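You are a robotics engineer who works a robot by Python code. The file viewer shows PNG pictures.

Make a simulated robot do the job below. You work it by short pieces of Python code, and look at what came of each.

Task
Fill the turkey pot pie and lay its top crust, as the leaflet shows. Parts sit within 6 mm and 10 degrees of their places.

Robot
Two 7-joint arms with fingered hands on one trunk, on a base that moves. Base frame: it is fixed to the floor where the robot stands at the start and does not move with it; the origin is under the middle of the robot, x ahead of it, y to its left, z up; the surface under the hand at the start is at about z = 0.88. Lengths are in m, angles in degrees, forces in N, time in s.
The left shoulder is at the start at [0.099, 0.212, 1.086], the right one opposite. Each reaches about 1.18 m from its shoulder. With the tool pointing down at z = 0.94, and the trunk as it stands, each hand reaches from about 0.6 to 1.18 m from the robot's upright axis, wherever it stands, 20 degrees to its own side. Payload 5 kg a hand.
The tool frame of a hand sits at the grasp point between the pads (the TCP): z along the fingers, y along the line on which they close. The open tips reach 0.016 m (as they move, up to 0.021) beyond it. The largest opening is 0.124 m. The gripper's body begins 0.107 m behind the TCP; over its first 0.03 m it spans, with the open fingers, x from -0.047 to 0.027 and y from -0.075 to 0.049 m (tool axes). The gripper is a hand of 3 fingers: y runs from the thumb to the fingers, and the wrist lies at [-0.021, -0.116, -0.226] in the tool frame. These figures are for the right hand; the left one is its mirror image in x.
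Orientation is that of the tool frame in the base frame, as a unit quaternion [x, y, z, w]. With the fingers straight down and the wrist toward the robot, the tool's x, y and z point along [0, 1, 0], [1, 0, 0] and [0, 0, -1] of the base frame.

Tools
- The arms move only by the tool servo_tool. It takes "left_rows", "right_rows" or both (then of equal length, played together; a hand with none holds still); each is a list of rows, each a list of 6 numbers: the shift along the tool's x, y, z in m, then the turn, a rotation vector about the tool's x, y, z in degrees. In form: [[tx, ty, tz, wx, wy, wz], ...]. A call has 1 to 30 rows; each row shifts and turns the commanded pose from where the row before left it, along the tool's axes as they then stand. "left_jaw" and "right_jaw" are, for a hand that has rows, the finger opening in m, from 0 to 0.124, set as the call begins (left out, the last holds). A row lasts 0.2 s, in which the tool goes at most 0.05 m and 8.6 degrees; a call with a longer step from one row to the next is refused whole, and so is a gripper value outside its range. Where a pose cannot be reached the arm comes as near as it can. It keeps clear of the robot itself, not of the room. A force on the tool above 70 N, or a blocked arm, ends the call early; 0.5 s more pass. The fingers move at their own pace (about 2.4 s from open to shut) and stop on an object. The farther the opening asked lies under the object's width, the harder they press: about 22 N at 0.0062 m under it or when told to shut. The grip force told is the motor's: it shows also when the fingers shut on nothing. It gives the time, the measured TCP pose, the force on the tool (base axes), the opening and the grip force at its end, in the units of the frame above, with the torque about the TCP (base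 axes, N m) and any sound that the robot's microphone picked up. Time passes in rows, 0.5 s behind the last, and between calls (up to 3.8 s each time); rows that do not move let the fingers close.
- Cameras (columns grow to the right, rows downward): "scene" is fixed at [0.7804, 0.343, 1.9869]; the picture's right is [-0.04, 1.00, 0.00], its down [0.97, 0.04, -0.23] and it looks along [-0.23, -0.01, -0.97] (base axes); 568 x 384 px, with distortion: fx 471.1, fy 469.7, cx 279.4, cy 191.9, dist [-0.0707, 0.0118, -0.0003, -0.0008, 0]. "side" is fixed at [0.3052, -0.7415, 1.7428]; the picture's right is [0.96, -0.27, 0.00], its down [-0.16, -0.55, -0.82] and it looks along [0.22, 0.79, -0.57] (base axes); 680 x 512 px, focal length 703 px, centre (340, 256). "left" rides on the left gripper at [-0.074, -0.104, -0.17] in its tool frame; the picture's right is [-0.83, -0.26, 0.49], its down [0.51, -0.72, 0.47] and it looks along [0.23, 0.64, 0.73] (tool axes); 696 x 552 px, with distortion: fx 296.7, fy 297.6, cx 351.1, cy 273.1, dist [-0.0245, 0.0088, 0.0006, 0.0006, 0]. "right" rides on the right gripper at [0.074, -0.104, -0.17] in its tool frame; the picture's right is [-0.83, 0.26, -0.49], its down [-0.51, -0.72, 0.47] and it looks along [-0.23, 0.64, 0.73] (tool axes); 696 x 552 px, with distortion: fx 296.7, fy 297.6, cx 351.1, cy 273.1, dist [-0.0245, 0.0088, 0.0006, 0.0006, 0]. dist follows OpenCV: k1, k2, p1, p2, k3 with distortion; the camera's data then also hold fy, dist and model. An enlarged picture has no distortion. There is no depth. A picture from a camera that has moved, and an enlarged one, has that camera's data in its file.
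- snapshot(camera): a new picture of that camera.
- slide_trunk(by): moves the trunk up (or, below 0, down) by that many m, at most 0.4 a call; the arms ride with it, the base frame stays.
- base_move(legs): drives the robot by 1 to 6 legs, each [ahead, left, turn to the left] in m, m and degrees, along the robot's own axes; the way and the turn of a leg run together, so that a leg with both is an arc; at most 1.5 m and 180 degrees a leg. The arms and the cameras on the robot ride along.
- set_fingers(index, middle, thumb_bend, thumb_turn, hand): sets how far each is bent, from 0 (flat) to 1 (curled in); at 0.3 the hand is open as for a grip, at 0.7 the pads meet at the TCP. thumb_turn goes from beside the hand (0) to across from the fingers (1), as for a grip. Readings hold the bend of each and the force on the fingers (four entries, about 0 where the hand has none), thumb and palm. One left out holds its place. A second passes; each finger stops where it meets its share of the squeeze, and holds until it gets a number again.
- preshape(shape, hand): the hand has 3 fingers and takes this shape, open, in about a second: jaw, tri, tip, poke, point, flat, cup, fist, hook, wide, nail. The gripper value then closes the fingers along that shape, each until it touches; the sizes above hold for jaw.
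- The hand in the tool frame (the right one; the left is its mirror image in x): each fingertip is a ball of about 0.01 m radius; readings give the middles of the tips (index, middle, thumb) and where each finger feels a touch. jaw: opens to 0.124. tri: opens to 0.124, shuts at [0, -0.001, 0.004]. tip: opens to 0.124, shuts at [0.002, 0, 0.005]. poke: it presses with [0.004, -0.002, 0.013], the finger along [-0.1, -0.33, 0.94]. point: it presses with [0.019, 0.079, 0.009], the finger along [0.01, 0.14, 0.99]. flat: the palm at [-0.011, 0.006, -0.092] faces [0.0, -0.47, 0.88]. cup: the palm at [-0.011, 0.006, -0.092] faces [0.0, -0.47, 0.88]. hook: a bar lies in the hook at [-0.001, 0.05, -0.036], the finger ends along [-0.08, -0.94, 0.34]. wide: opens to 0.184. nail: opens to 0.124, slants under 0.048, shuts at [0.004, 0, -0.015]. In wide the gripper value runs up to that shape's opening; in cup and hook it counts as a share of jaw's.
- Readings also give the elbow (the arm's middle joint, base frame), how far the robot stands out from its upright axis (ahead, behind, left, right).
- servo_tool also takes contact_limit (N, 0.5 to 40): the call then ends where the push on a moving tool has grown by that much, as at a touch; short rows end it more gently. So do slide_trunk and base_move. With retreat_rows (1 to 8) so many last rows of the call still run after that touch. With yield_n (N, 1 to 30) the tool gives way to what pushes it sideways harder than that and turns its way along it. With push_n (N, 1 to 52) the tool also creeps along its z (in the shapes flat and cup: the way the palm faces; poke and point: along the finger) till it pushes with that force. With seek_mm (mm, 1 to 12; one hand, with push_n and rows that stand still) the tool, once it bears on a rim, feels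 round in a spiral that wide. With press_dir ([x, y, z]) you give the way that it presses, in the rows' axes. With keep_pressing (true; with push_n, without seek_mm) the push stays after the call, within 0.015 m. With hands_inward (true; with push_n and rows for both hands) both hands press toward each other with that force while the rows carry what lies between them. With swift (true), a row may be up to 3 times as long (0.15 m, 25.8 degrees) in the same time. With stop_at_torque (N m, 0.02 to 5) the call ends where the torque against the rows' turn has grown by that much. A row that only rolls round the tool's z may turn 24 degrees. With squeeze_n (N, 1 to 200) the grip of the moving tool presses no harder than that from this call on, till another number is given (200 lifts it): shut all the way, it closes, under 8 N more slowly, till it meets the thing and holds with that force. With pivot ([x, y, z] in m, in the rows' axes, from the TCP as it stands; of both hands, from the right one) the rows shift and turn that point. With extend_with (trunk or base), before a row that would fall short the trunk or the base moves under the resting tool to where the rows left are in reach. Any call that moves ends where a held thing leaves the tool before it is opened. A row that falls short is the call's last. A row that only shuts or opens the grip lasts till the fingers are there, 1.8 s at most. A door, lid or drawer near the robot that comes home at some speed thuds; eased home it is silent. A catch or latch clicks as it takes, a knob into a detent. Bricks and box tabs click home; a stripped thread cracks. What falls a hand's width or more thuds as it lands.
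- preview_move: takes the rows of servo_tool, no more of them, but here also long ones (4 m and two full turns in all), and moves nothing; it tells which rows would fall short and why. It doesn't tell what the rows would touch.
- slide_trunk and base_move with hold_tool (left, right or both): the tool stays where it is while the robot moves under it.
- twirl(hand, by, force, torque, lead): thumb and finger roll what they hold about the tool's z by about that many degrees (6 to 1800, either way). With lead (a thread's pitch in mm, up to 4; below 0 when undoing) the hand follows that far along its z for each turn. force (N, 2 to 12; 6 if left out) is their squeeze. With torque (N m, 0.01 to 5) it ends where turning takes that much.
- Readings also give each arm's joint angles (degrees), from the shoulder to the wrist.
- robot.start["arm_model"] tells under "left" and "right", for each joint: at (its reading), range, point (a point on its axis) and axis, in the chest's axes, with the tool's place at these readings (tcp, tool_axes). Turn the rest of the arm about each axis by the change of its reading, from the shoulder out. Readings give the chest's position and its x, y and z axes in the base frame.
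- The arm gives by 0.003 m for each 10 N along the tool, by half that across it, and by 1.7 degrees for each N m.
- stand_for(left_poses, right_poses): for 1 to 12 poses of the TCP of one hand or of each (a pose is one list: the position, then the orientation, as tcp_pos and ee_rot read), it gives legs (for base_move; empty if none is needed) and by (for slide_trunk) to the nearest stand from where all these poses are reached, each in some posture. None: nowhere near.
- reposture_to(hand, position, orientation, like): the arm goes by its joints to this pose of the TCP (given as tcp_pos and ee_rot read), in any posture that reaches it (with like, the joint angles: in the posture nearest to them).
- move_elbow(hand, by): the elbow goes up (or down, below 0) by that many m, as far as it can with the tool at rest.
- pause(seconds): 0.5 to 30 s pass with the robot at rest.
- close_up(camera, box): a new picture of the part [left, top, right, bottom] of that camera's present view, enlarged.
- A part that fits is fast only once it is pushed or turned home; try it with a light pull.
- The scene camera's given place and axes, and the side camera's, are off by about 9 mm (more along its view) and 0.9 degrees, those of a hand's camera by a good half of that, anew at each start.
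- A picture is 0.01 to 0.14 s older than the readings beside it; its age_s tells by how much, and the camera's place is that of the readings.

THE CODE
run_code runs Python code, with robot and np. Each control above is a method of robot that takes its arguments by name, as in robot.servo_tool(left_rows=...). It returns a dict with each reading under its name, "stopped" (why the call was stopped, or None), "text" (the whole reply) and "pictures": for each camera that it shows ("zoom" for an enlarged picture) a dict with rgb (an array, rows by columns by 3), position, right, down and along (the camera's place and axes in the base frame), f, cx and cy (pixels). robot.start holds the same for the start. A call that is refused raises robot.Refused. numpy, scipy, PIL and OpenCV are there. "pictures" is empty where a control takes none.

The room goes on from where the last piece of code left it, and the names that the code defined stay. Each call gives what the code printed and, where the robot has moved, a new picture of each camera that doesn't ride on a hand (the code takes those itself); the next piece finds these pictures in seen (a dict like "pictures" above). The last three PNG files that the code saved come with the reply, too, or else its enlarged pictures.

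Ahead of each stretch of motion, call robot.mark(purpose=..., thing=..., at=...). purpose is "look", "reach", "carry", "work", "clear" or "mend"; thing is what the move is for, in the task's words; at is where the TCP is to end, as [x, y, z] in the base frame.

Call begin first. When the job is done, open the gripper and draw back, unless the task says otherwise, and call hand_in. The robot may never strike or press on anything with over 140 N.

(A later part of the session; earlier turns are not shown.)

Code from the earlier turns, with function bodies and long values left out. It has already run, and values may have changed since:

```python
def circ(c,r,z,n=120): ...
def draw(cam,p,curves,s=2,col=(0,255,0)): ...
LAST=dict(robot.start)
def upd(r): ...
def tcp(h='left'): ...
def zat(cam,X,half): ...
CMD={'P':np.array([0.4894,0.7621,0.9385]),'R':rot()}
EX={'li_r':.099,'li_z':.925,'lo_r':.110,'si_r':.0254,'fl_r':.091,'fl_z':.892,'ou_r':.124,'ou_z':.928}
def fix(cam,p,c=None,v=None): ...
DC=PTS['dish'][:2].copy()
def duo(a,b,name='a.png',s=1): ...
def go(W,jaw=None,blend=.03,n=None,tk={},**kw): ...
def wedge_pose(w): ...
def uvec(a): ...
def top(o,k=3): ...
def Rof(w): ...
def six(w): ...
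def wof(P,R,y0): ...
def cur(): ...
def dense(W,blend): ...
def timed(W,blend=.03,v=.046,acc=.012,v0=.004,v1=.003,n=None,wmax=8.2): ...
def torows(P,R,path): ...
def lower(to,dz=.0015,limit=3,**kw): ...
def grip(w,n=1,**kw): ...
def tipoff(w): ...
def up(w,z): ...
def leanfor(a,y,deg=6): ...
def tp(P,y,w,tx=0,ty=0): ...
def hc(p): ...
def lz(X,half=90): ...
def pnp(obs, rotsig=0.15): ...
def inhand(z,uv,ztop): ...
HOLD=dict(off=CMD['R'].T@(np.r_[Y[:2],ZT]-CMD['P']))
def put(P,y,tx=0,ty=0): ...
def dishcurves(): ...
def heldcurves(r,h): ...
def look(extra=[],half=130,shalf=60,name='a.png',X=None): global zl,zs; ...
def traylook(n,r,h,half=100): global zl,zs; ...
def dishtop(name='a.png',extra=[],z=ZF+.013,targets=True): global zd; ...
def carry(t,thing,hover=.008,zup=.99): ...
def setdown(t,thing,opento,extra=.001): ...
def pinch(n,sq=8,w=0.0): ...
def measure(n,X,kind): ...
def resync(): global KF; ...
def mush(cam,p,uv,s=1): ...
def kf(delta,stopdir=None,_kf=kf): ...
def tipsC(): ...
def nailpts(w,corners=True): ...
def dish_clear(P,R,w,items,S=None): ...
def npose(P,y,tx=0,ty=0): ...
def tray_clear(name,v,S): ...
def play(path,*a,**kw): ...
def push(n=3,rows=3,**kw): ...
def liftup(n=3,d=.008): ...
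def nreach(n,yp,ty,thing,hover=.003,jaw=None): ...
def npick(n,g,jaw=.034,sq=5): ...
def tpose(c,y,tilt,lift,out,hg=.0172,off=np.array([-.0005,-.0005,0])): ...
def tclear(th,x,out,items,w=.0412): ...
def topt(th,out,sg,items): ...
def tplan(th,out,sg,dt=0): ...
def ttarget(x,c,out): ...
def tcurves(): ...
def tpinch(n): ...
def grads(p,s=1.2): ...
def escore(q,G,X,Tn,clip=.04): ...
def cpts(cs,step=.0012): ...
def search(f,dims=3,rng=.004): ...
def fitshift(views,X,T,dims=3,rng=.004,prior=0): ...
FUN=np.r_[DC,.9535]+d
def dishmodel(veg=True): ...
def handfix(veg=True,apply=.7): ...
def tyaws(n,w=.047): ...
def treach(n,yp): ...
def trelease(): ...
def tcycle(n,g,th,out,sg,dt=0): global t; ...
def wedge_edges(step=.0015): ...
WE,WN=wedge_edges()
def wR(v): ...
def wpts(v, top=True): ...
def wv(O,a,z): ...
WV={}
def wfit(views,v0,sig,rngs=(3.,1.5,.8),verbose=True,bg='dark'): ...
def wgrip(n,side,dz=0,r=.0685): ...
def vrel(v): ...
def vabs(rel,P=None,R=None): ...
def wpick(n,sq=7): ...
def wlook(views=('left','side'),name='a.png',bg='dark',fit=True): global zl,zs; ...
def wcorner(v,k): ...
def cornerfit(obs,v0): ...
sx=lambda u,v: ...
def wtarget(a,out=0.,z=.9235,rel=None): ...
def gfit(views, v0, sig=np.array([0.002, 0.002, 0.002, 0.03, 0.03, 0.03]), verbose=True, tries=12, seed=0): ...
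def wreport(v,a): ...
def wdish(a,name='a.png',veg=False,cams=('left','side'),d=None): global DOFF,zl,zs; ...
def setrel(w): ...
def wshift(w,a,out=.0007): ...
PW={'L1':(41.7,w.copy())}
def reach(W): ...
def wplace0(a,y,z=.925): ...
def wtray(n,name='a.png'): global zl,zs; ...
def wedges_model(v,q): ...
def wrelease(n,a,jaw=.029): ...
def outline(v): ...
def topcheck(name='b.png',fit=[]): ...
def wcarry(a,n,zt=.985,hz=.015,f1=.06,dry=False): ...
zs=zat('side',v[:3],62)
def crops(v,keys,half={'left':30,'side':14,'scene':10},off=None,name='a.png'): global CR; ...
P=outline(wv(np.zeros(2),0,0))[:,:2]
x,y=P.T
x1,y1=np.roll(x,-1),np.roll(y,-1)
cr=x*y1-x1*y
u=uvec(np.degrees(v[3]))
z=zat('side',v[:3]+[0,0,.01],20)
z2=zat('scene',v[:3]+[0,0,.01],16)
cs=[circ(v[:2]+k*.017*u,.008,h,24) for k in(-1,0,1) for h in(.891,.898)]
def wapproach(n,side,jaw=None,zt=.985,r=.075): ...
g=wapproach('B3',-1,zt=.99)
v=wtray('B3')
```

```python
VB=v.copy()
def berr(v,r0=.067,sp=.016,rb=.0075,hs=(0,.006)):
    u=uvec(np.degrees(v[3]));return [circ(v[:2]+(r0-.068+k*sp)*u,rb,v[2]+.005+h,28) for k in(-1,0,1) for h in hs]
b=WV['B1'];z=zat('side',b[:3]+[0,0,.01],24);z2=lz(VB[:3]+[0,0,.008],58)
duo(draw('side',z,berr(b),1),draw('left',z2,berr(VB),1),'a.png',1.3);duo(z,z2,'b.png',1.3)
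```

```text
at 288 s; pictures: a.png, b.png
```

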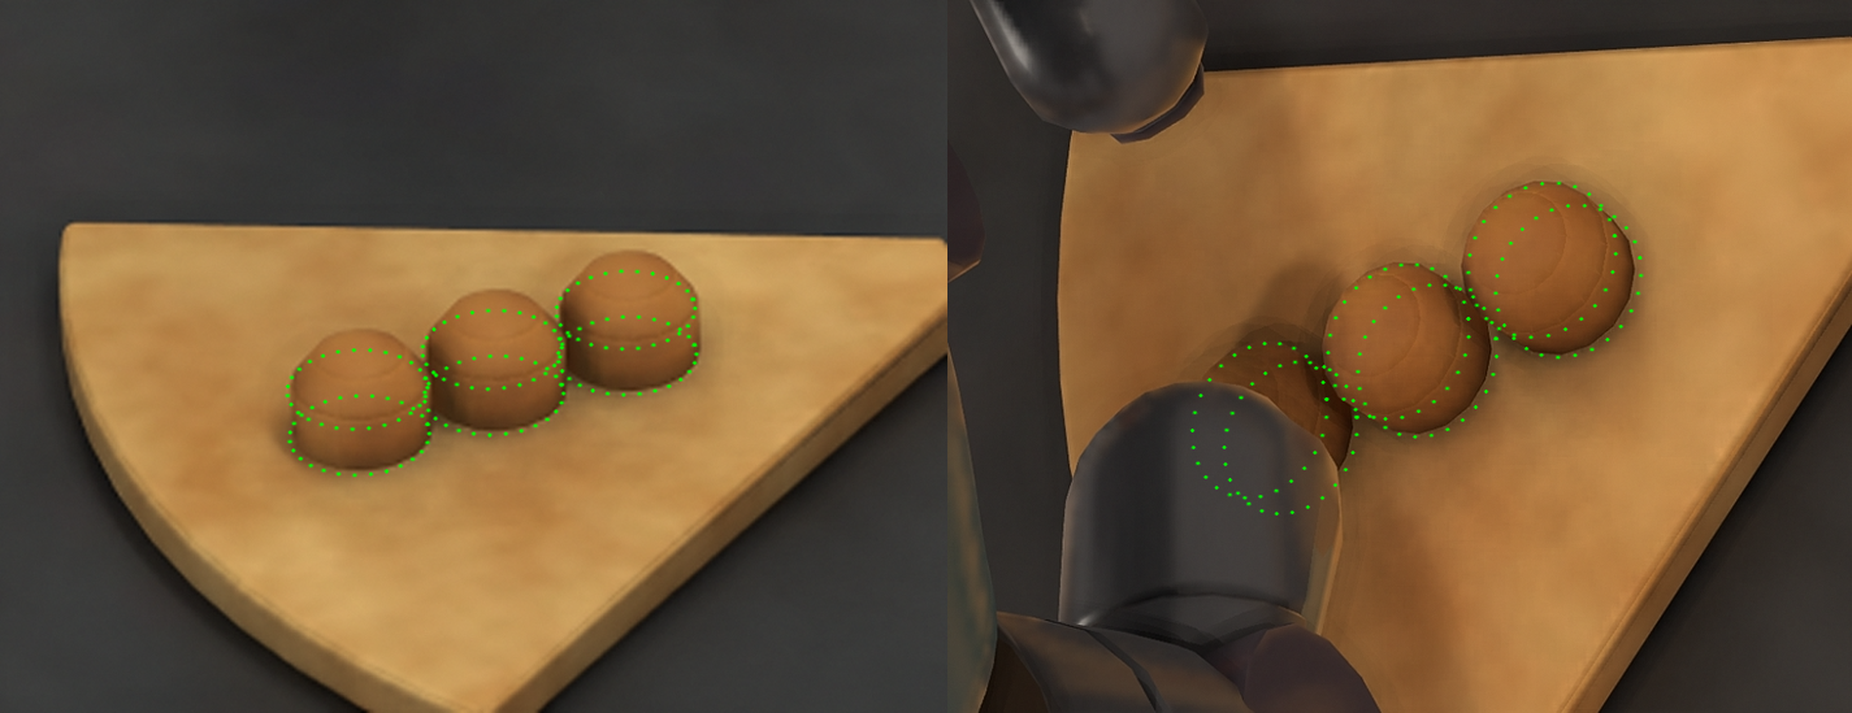

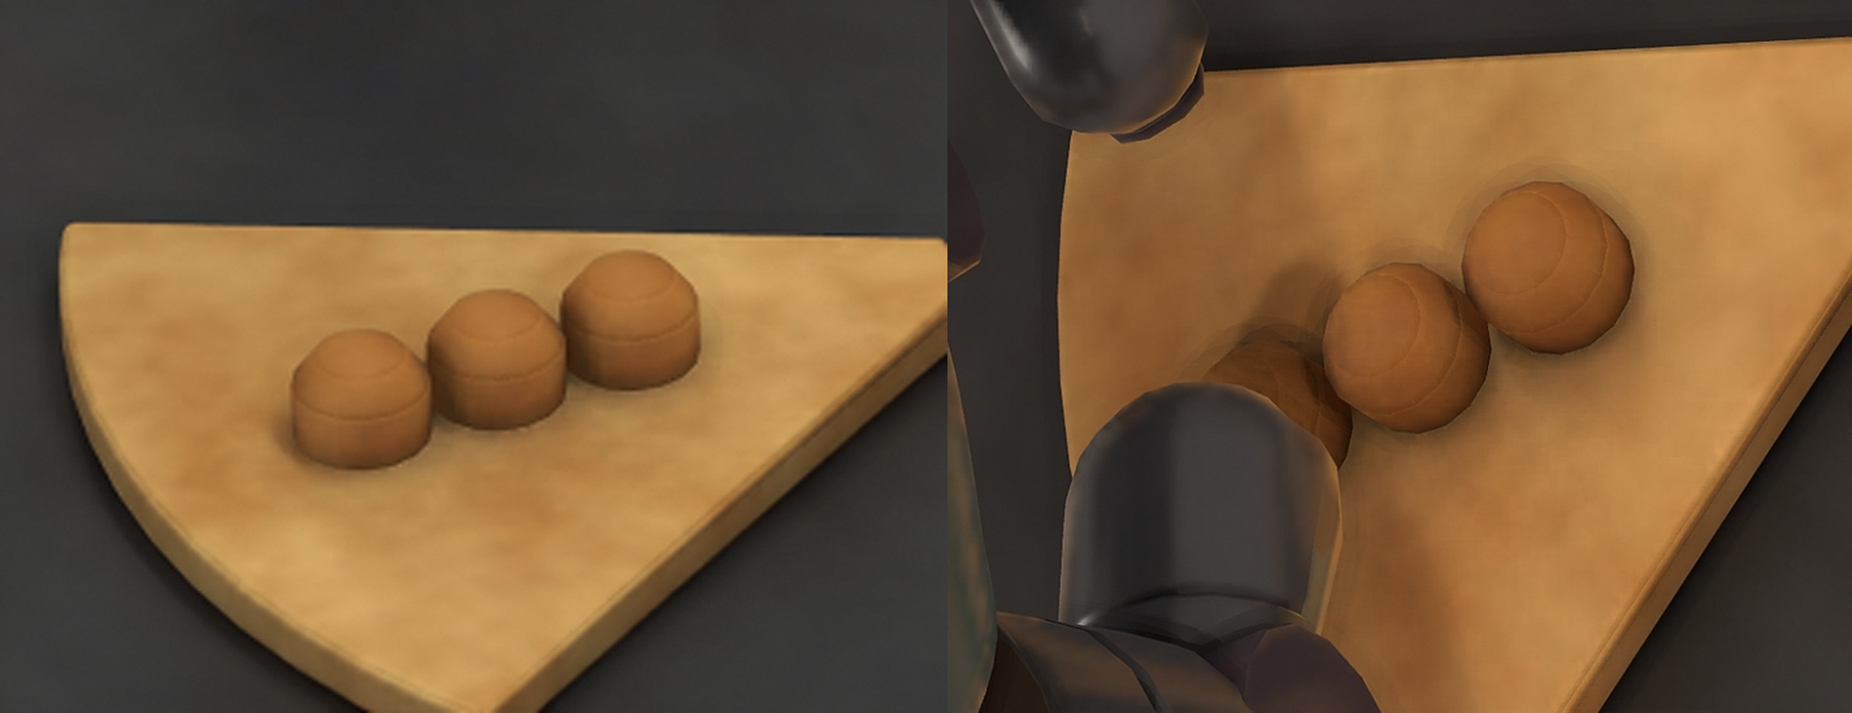

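```python
t=up(g,g[2]+.004);t[:2]+=(VB-WV['B3'])[:2]*.3
r=lower(t,dz=.004,limit=4)
v=wtray('B3')
def pinchrep(v):
    f=np.array(LAST['left_fingertips'])[[0,2]];X=CMD['P']+f@CMD['R'].T;u=uvec(np.degrees(v[3]));n=np.array([-u[1],u[0]])
    for x,nm in zip(X,('index','thumb')): print(nm,'r %.1f lat %.1f h %.1f'%(68+(x[:2]-v[:2])@u*1000,(x[:2]-v[:2])@n*1000,(x[2]-v[2]-.005)*1000))
pinchrep(v)
```

```text
t 289.2 rows 6 err [ 1.7  0.   0.3 -0.2  0.3 -0.3  0.5  0.8  0.1 -0.   0.2 -0.4] cmd [  0.6052   0.7013   0.8905 102.5606   0.0001   0.0185] F [0.0, 0.8, 0.1] w 0.0298 g 0.0 q [ 125.   76. -124.   94.   60.  -88.  126.] elb [0.21 0.67 1.28] 
wfit n [95] med 0.03 d [-1.7  0.2  0.2] [ 0.55 -0.   -0.  ]
index r 72.4 lat -25.6 h 12.9
thumb r 74.5 lat 24.6 h 15.9
at 289 s; pictures: scene, side, a.png
```

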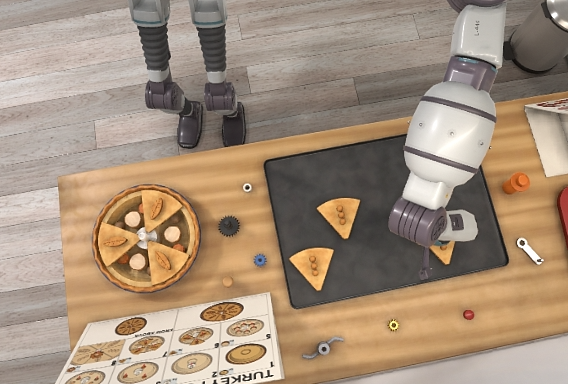

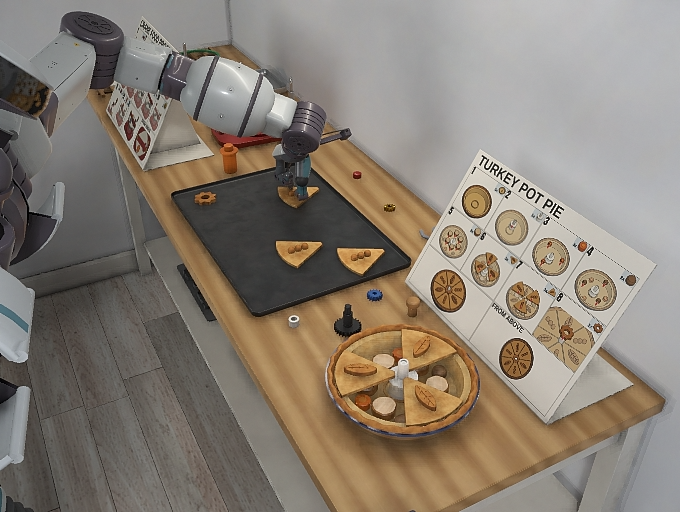

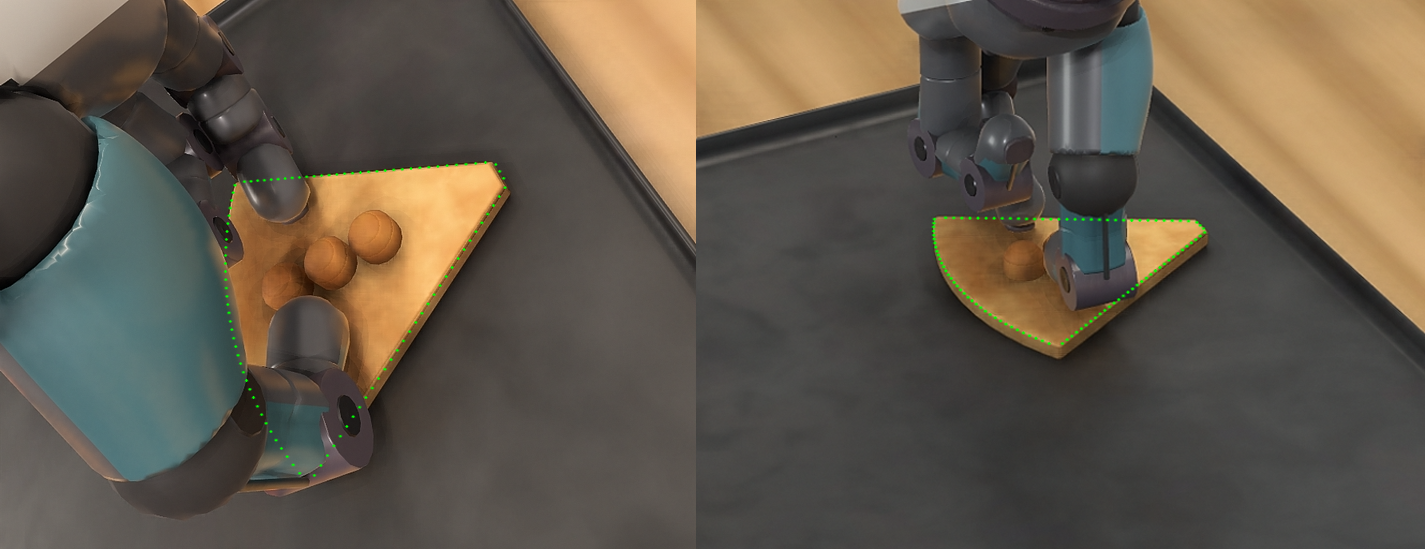

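```python
def pushshift(dxy,n=3):
    d=CMD['R'].T@[0,0,-1.];z0=tcp()[2];s=CMD['R'].T@np.r_[dxy,0]
    r=upd(robot.servo_tool(left_rows=[[*map(float,s),0,0,0]]+[[0.]*6]*2,push_n=n,press_dir=list(map(float,d))))
    CMD['P']=CMD['P']+np.r_[dxy,tcp()[2]-z0];kf(np.r_[dxy,0],np.array([0,0,.002]));print('t',r['time'],r['left_tcp_pos'],r['left_finger forces'],r['stopped']);return r
def pinchshift(v,r0=.075):
    X=CMD['P']+CMD['R']@np.array([-.0037,-.0015,-.012]);return v[:2]+(r0-.068)*uvec(np.degrees(v[3]))-X[:2]
print(pinchshift(v))
pushshift(pinchshift(v)*.85)
r=push(3,rows=1,left_jaw=0.0,squeeze_n=5)
v=wtray('B3');pinchrep(v)
```

```text
[-0.00207159  0.00047684]
t 290.0 [0.6049, 0.7011, 0.8892] [0.0, 0.0, 0.0, 0.1, 0.1, 0.0] None
t 292.5 push tcp [0.6048, 0.701, 0.8873] dz -1.9 w 0.0056 4.3 F [0.9, 0.2, 2.7] None tips [-0.0058, 0.0095, -0.0147] [-0.0029, -0.0171, -0.0175] [5.8, 0.1, 0.0, 0.0, 4.7, 0.1] [[-0.0056, 0.0032, -0.0081], None, [-0.0069, -0.0098, -0.0071]]  []
wfit n [111] med 0.06 d [-1.7 -2.   0.1] [-3.56 -0.   -0.  ]
index r 72.6 lat -12.7 h 10.4
thumb r 73.9 lat 14.1 h 13.2
at 293 s; pictures: scene, side, a.png
```

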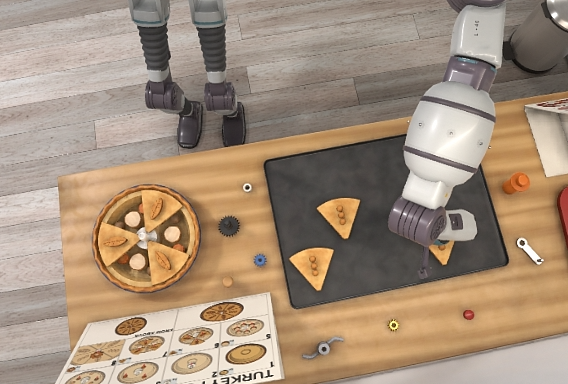

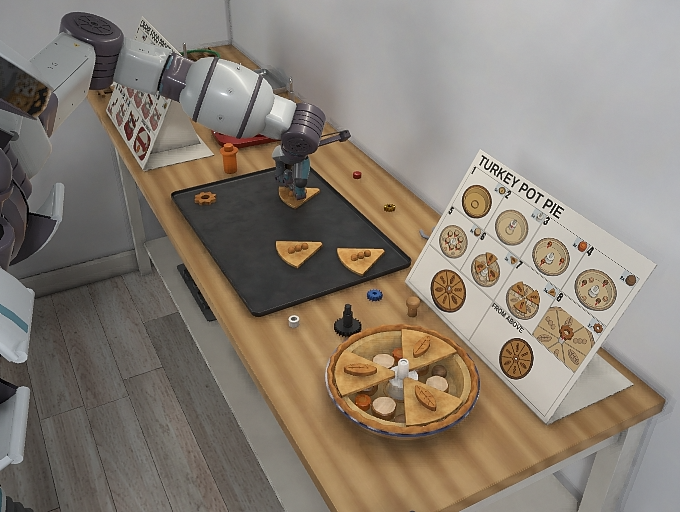

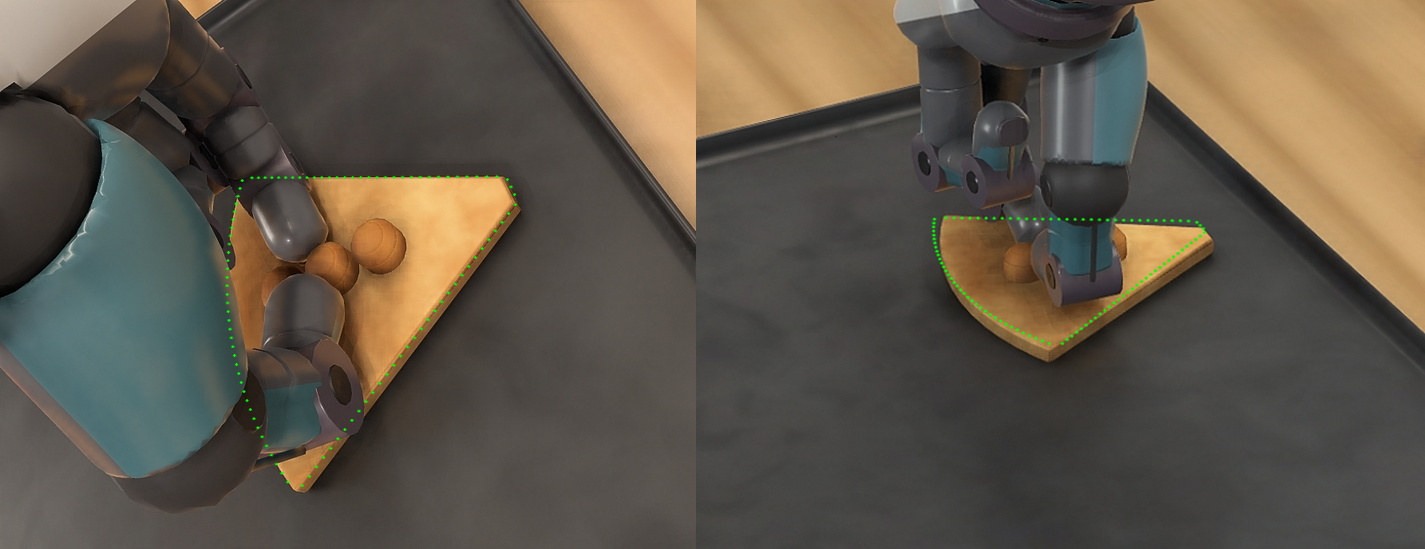

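```python
HOLD['rel']=vrel(v);robot.mark(purpose='carry',thing='berry crust wedge',at=[*map(float,wtarget(101.7)[:3])])
r=liftup()
v=wlook(fit=False)
zl=lz(v[:3],170);v2=wfit([('left',zl)],v,np.array([.003,.003,.002,.04,.04,.04]));print(np.degrees(v2[3:]))
```

```text
t 293.6 rows 3 err [-0.1  0.9 -0.5 -0.1  0.2 -0.2 -0.3  1.1  0.2  0.1  0.1 -0.3] cmd [  0.6038   0.7018   0.911  102.5122   0.0013   0.0465] F [0.3, 0.7, -0.5] w 0.0045 g 2.9 q [ 126.   77. -122.   95.   60.  -90.  125.] elb [0.2  0.67 1.29] 
  tips [-0.0058, 0.0095, -0.0147] [-0.0023, -0.0172, -0.0161] [3.0, 0.1, 0.1, 0.1, 2.8, 0.0] [[-0.0057, 0.004, -0.0069], None, [-0.0075, -0.0095, -0.0046]]
wfit n [96] med 0.10 d [-1.4 -0.1 -1.5] [-1.04 -0.17 -2.81]
[-172.02036371   -0.17498179   -2.82464664]
at 294 s; pictures: scene, side, a.png
```

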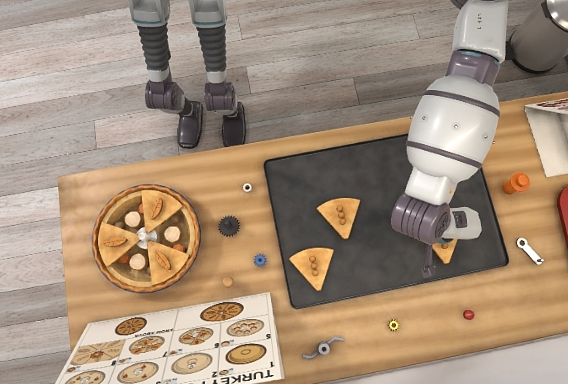

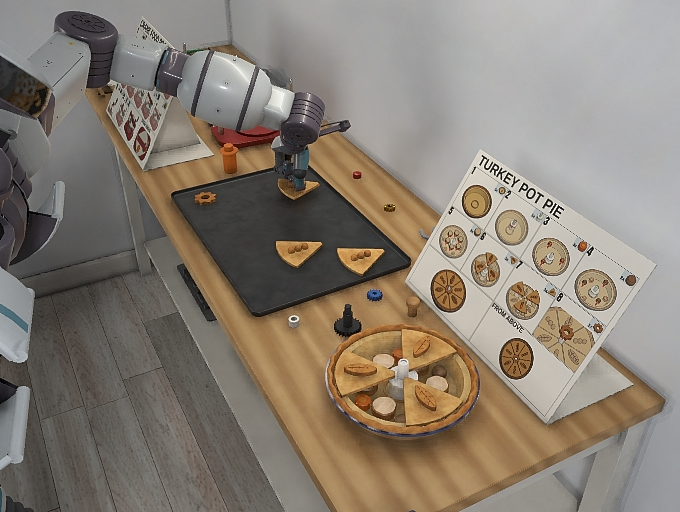

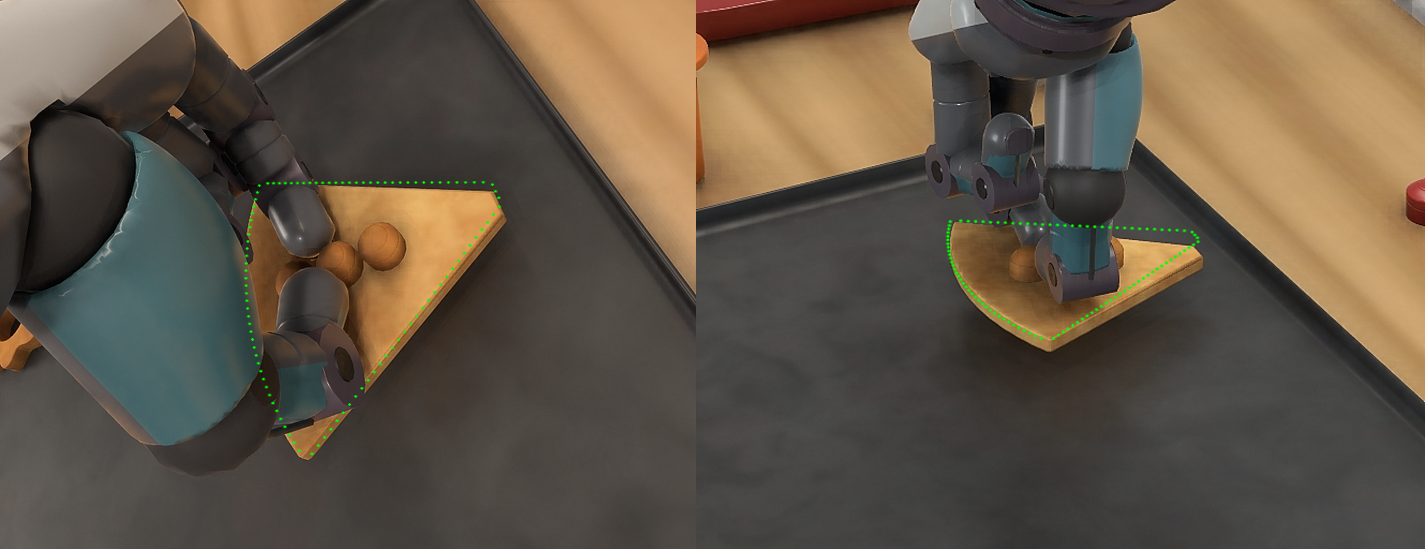

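```python
def bfit(v0):
    global zl,zs
    zl=lz(v0[:3],170);zs=zat('side',v0[:3],60)
    v=wfit([('left',zl),('side',zs)],v0,np.array([.003,.003,.003,.04,.05,.05]),rngs=(4,3,1.5,.8));print(np.round(v[:3],4),np.round(np.degrees(v[3:]),2));return v
va=bfit(v2)
r=upd(robot.pause(seconds=1.5));print(r['left_grip_width'],r['left_gripper_force'],r['left_finger forces'],r['left_touch'],r['left_fingertips'])
vb=bfit(va)
duo(draw('left',zl,[wpts(vb)[::2]],1),draw('side',zs,[wpts(vb)[::2]],1))
```

```text
wfit n [80, 100] med 0.14 d [ 1.4  0.3 -0.7] [-0.46  1.42 -1.08]
[0.6139 0.7008 0.9081] [-172.48    1.25   -3.91]
0.0045 2.5 [2.9, 0.0, 0.1, 0.0, 2.9, 0.0] [[-0.0058, 0.0041, -0.0073], None, [-0.0071, -0.0104, -0.0055]] [[-0.0058, 0.0095, -0.0147], [0.0128, -0.0038, -0.0651], [-0.0023, -0.0172, -0.0161]]
wfit n [75, 104] med 0.13 d [ 0.1  0.2 -0.3] [-0.08  0.05 -0.02]
[0.614  0.7009 0.9077] [-172.56    1.29   -3.93]
at 295 s; pictures: scene, side, a.png
```

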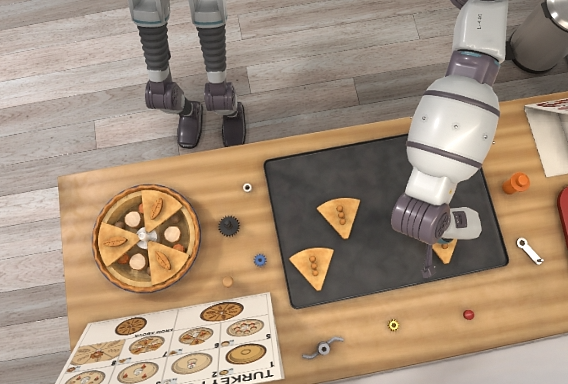

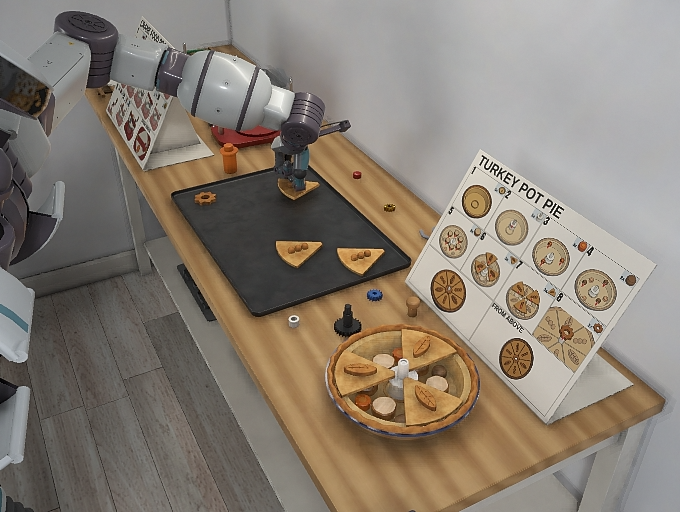

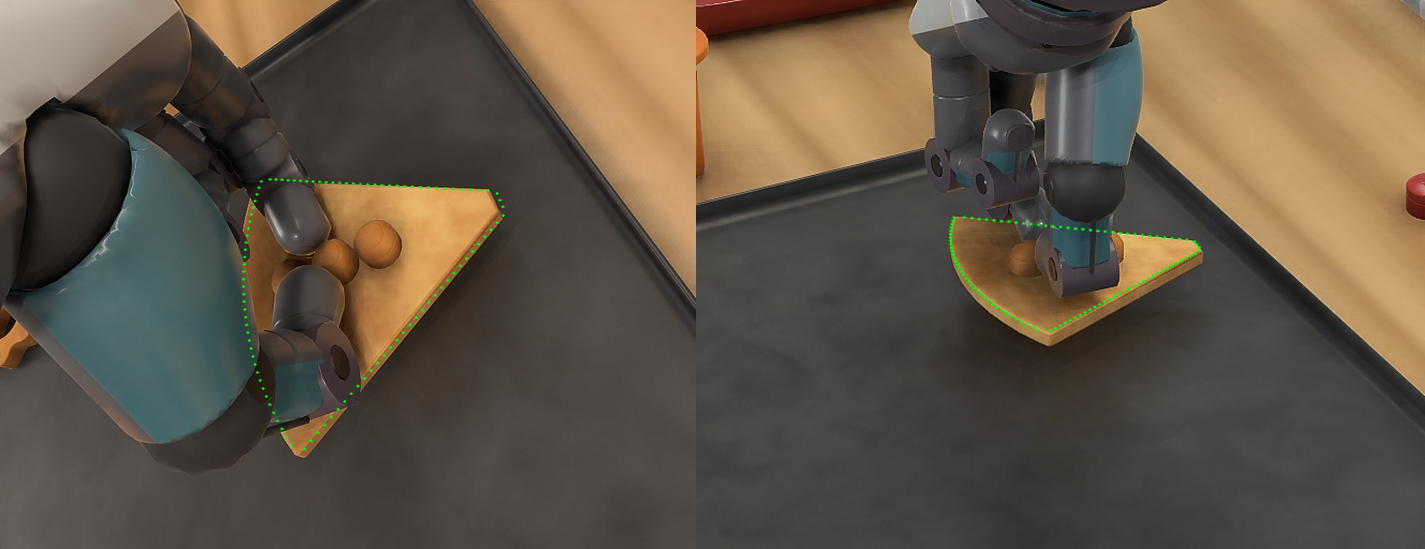

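```python
HOLD['rel']=vrel(vb);print(wtarget(101.7))
r=wcarry(101.7,'B3',hz=.018)
w=wdish(101.7,veg=False)
```

```text
[ 0.62022346  0.1003793   0.926145   16.76866249 -0.93931968 -3.97880225]
t 299.3 rows 19 err [ 1.   1.2 -2.6  0.1  0.1  0.1 -0.8  0.3 -2.   0.   0.  -0. ] cmd [ 0.6194  0.1044  0.9432 16.7706 -0.9432 -3.9509] F [-0.4, 0.0, -0.4] w 0.0028 g 4.7 q [ 122.   43. -117.  129.   43.  -78.  115.] elb [0.43 0.51 1.33] 
hand offset [-0.75 -1.75 -1.  ] 284
gfit score 364 d [-0.   1.2 -0.3] [ 0.42  3.68 -1.01]
t+ rad 3.6 tan 0.1 z 15.0 | t- rad 3.7 tan 0.1 z 14.4 | c+ rad 3.2 tan 0.6 z 19.6 | c- rad 4.1 tan 0.8 z 12.8 | dir 0.4 tilt [ 3.7 -1. ]
at 299 s; pictures: scene, side, a.png
```

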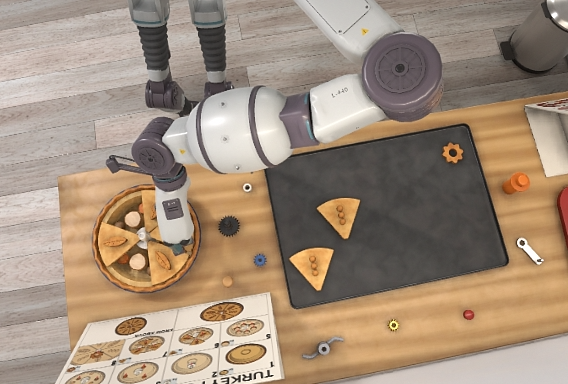

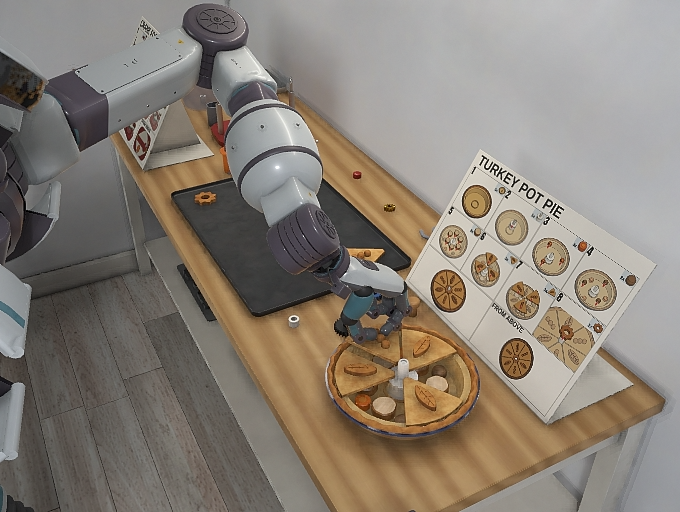

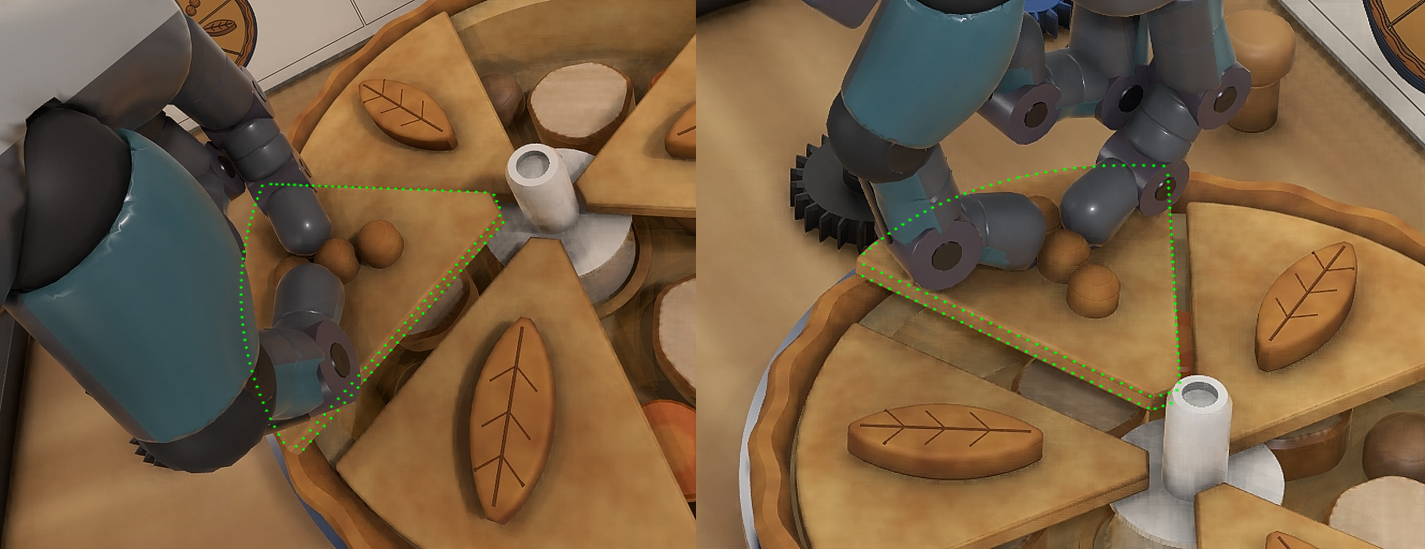

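```python
def dishmodel(veg=False):
    X,T=cpts([(FUN,.0075,FUN[2]),(FUN,.0050,FUN[2]),(DC,EX['li_r'],EX['li_z'])]);X=[X];T=[T]
    for n,(a,v) in PW.items(): X.append(wpts(v));T.append(np.cross([0,0,1.],WN@wR(v).T))
    return np.vstack(X),np.vstack(T)
def wdish(a,name='a.png',cams=('left','side'),d=None,sig=(.002,.002,.0025,.025,.04,.04),tries=16):
    global zl,zs,DOFF
    v=vabs(HOLD['rel']);zl=lz(np.r_[DC+.035*uvec(a),.925],220)
    d=handfix(veg=False,apply=0) if d is None else d;DOFF=d
    z1=lz(v[:3],170);zs=zat('side',v[:3],62)
    V={'left':('left',z1,d),'side':('side',zs,np.zeros(3))}
    if 'scene' in cams: V['scene']=('scene',zat('scene',v[:3],47),np.zeros(3))
    w=v.copy();w[:3]-=d;w=gfit([V[c] for c in cams],w,sig=np.array(sig),tries=tries);wreport(w,a)
    duo(draw('left',z1,[wedges_model(w,fix('left',z1))[0][::2]+d],1),draw('side',zs,[wedges_model(w,fix('side',zs))[0][::2]],1),name,1.25);return w
setrel(w);w=wdish(101.7,cams=('left','side','scene'),tries=30)
print(LAST['left_finger forces'],LAST['left_touch'],LAST['left_fingertips'])
```

```text
hand offset [-1.   -1.5  -0.75] 645
gfit score 530 d [ 0.1  0.5 -0.8] [0.06 0.12 0.07]
t+ rad 4.4 tan 0.0 z 14.5 | t- rad 4.5 tan 0.1 z 13.9 | c+ rad 4.0 tan 0.5 z 19.1 | c- rad 4.9 tan 0.8 z 12.1 | dir 0.4 tilt [ 3.8 -1. ]
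[5.0, 0.2, 0.1, 0.1, 4.7, 0.1] [[-0.0073, 0.0045, -0.0063], None, [-0.0072, -0.0101, -0.0054]] [[-0.0064, 0.01, -0.0134], [0.0128, -0.0036, -0.068], [-0.0032, -0.0158, -0.0156]]
at 299 s; pictures: a.png
```

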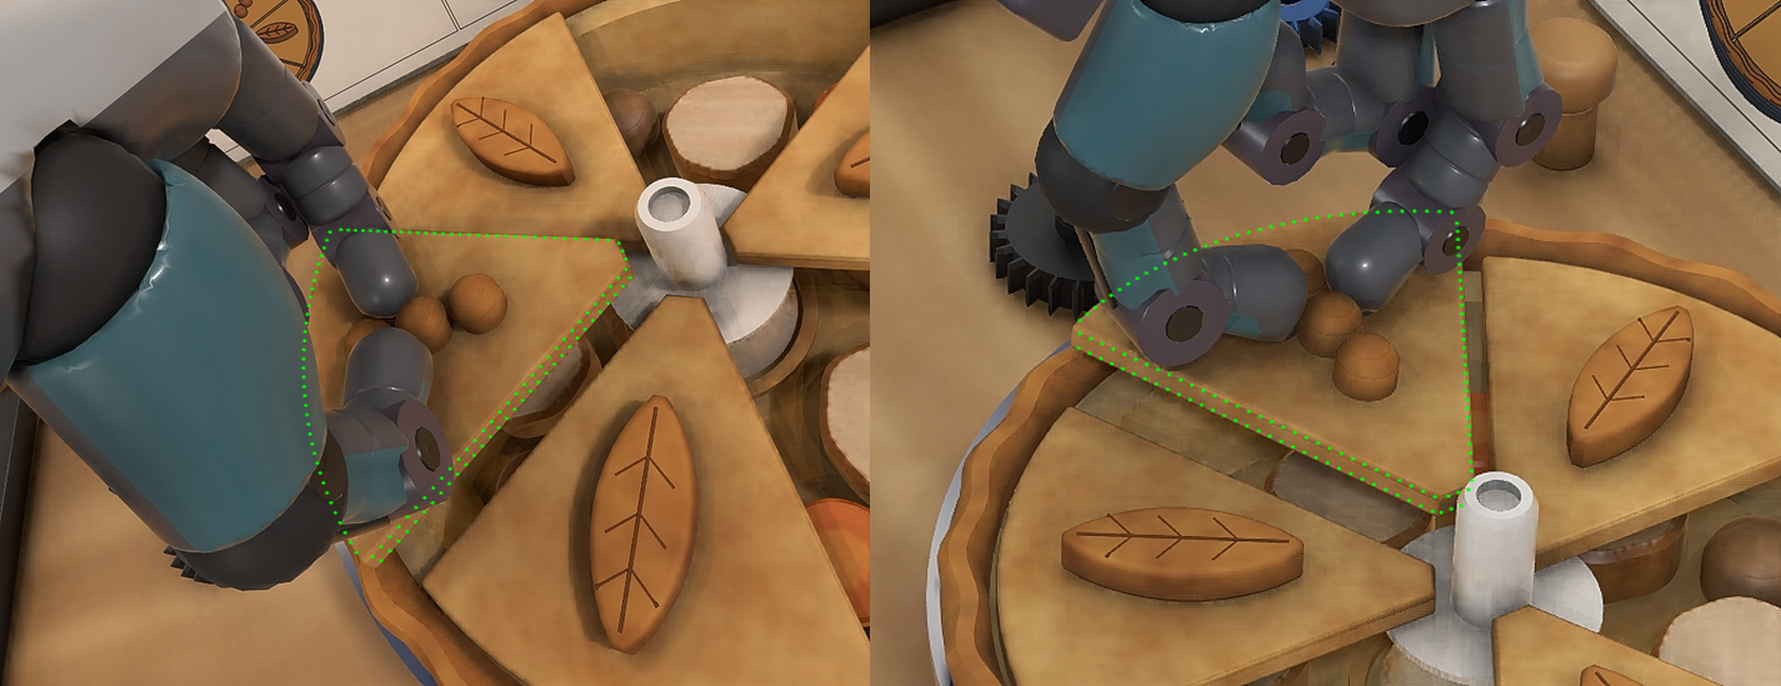

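```python
setrel(w)
t=wtarget(101.7,out=.0012,z=.9235+.0065);t[:2]+=DOFF[:2]*.7;t[2]+=DOFF[2]*.3;print(t,cur())
r=lower(t,dz=.0014,limit=2.5)
w=wdish(101.7,cams=('left','side','scene'))
```

```text
[ 0.62039605  0.10086279  0.93392486 16.20542744 -4.66034209 -5.21363541] [ 0.61944504  0.10438454  0.94318863 16.77061566 -0.94318573 -3.95085287]
t 301.0 rows 7 err [ 2.  -1.5 -0.5  0.2 -0.2  0.2  0.8 -1.7 -0.5  0.1 -0.2  0.1] cmd [ 0.6207  0.1007  0.9337 16.2228 -4.6773 -5.2027] F [0.5, 0.5, 0.4] w 0.0028 g 4.9 q [ 120.   42. -118.  130.   36.  -80.  118.] elb [0.44 0.51 1.31] 
hand offset [-0.  -2.   0.5] 609
gfit score 522 d [-0.  -0.3  0.3] [ 0.32  0.14 -0.34]
t+ rad -0.4 tan -1.0 z 7.0 | t- rad -0.4 tan -1.0 z 7.0 | c+ rad -0.7 tan -0.5 z 7.6 | c- rad -0.1 tan -0.5 z 7.4 | dir 0.3 tilt [ 0.1 -0.3]
at 301 s; pictures: scene, side, a.png
```

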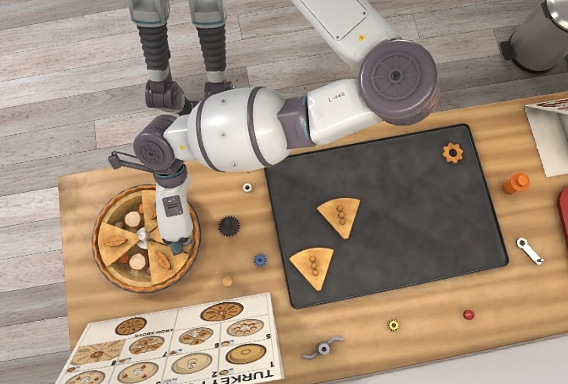

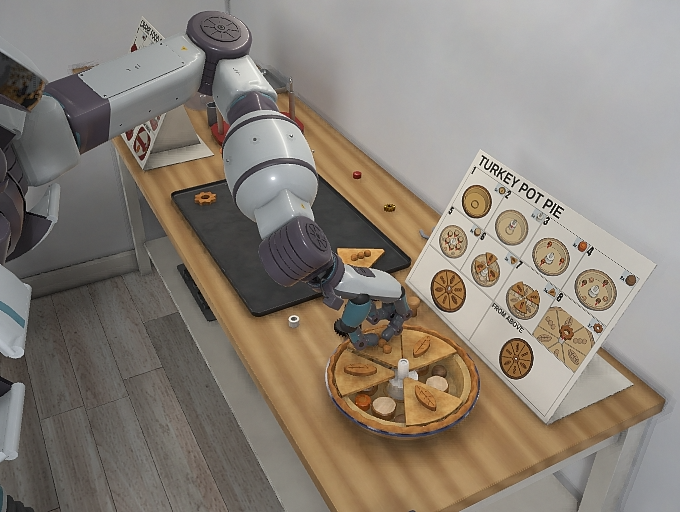

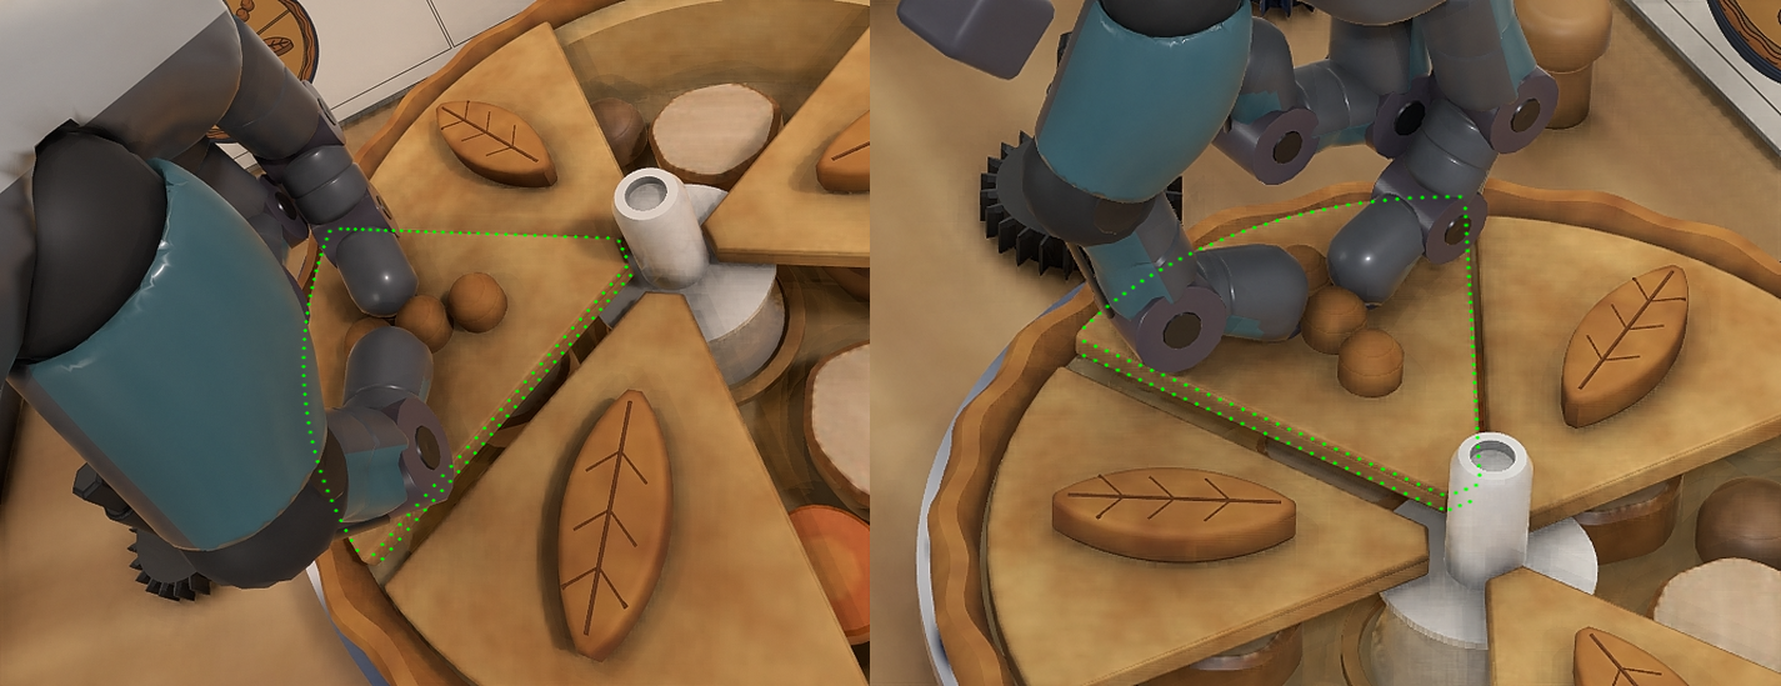

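```python
setrel(w);t=cur();t[:2]+=wshift(w,101.7,out=.0007);t[2]-=w[2]-.9235+.002;print(t)
r=lower(t,dz=.0012,limit=2.2)
w=wdish(101.7,cams=('left','side','scene'))
```

```text
[ 0.61982321  0.10157705  0.9243939  16.22276014 -4.67732577 -5.20271063]
t 303.0 rows 8 err [ 0.8  0.4  1.2  0.2 -0.2  0.2  0.1  1.   1.9  0.2 -0.2  0.1] cmd [ 0.6199  0.1017  0.926  16.2321 -4.6925 -5.2003] F [-0.1, 0.1, 0.2] w 0.0039 g 4.0 q [ 119.   42. -119.  130.   35.  -80.  119.] elb [0.43 0.51 1.31] STOP stopped in row 8 (left hand): the force on the tool changed 
hand offset [-0.25 -1.25  1.5 ] 625
gfit score 534 d [-0.1  0.5  0.1] [ 0.24 -1.23  0.33]
t+ rad 2.0 tan -0.6 z 0.5 | t- rad 2.1 tan -0.6 z 0.7 | c+ rad 1.5 tan 0.3 z -0.4 | c- rad 2.6 tan 0.3 z 1.7 | dir 0.6 tilt [-1.1 -0. ]
at 303 s; pictures: scene, side, a.png
```

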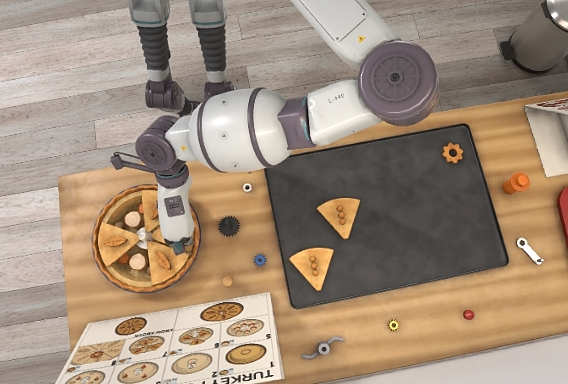

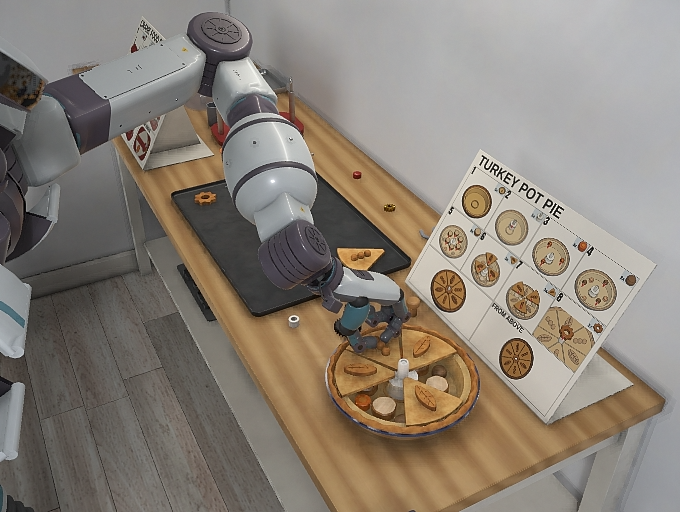

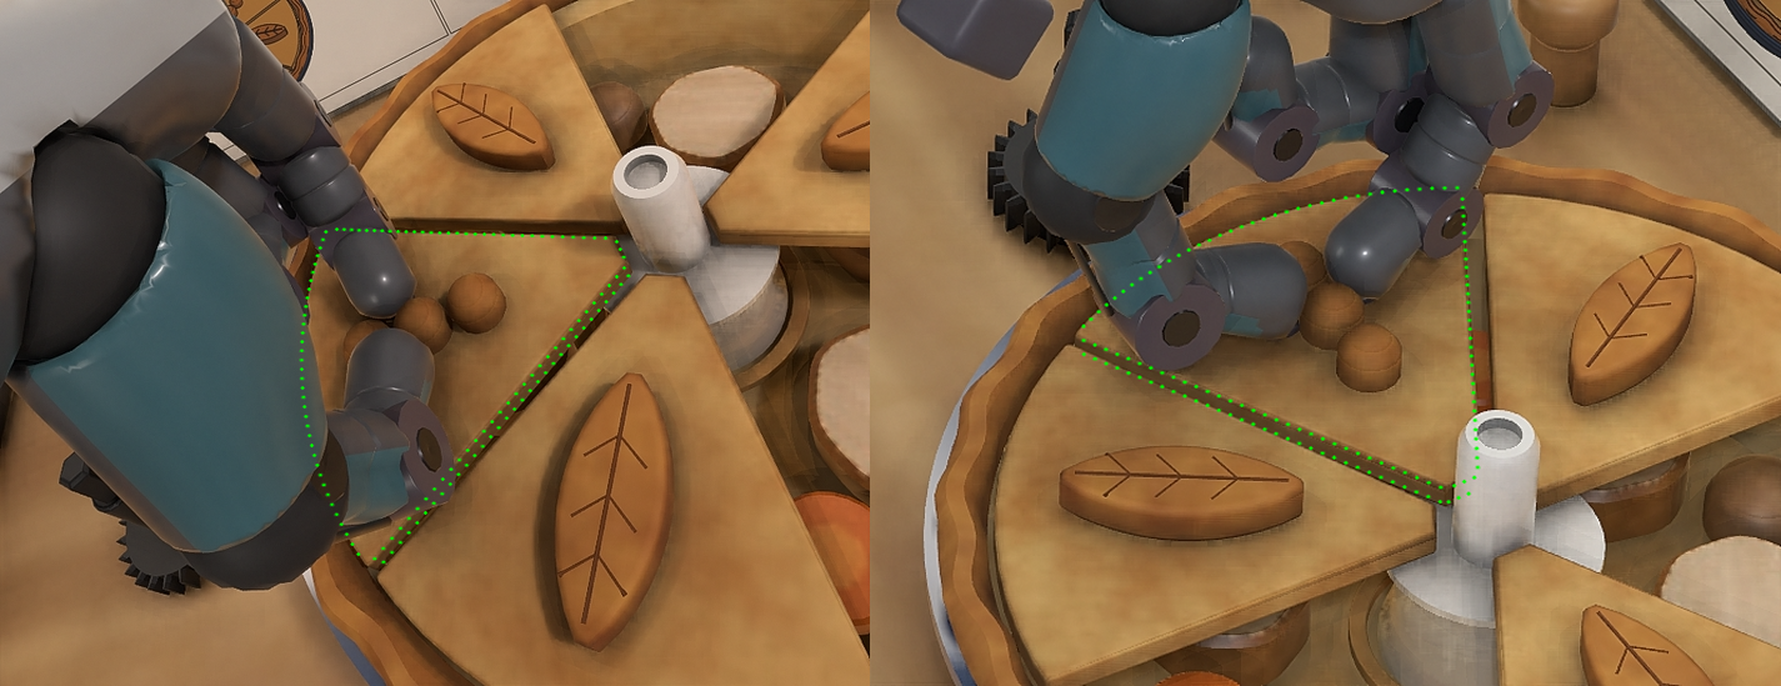

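```python
wrelease('B3',101.7,jaw=.024);PW.pop('B3')
w=wdish(101.7,cams=('left','side','scene'));PW['B3']=(101.7,w.copy())
```

```text
t 304.6 grip 0.025 0.1 F [0.5, 0.2, 0.7] tips [-0.0051, 0.022, -0.0148] [-0.0028, -0.0231, -0.0158] [0.0, 0.1, 0.1, 0.0, 0.1, 0.0] None 
hand offset [-0.25 -1.25  1.5 ] 613
gfit score 486 d [-0.5  0.2 -0.4] [ 0.94 -0.14  0.44]
t+ rad 1.7 tan -0.8 z 0.3 | t- rad 1.9 tan -0.8 z 0.3 | c+ rad 0.6 tan 1.0 z 0.1 | c- rad 3.0 tan 1.0 z 0.2 | dir 1.3 tilt [-0.   0.1]
at 305 s; pictures: scene, side, a.png
```

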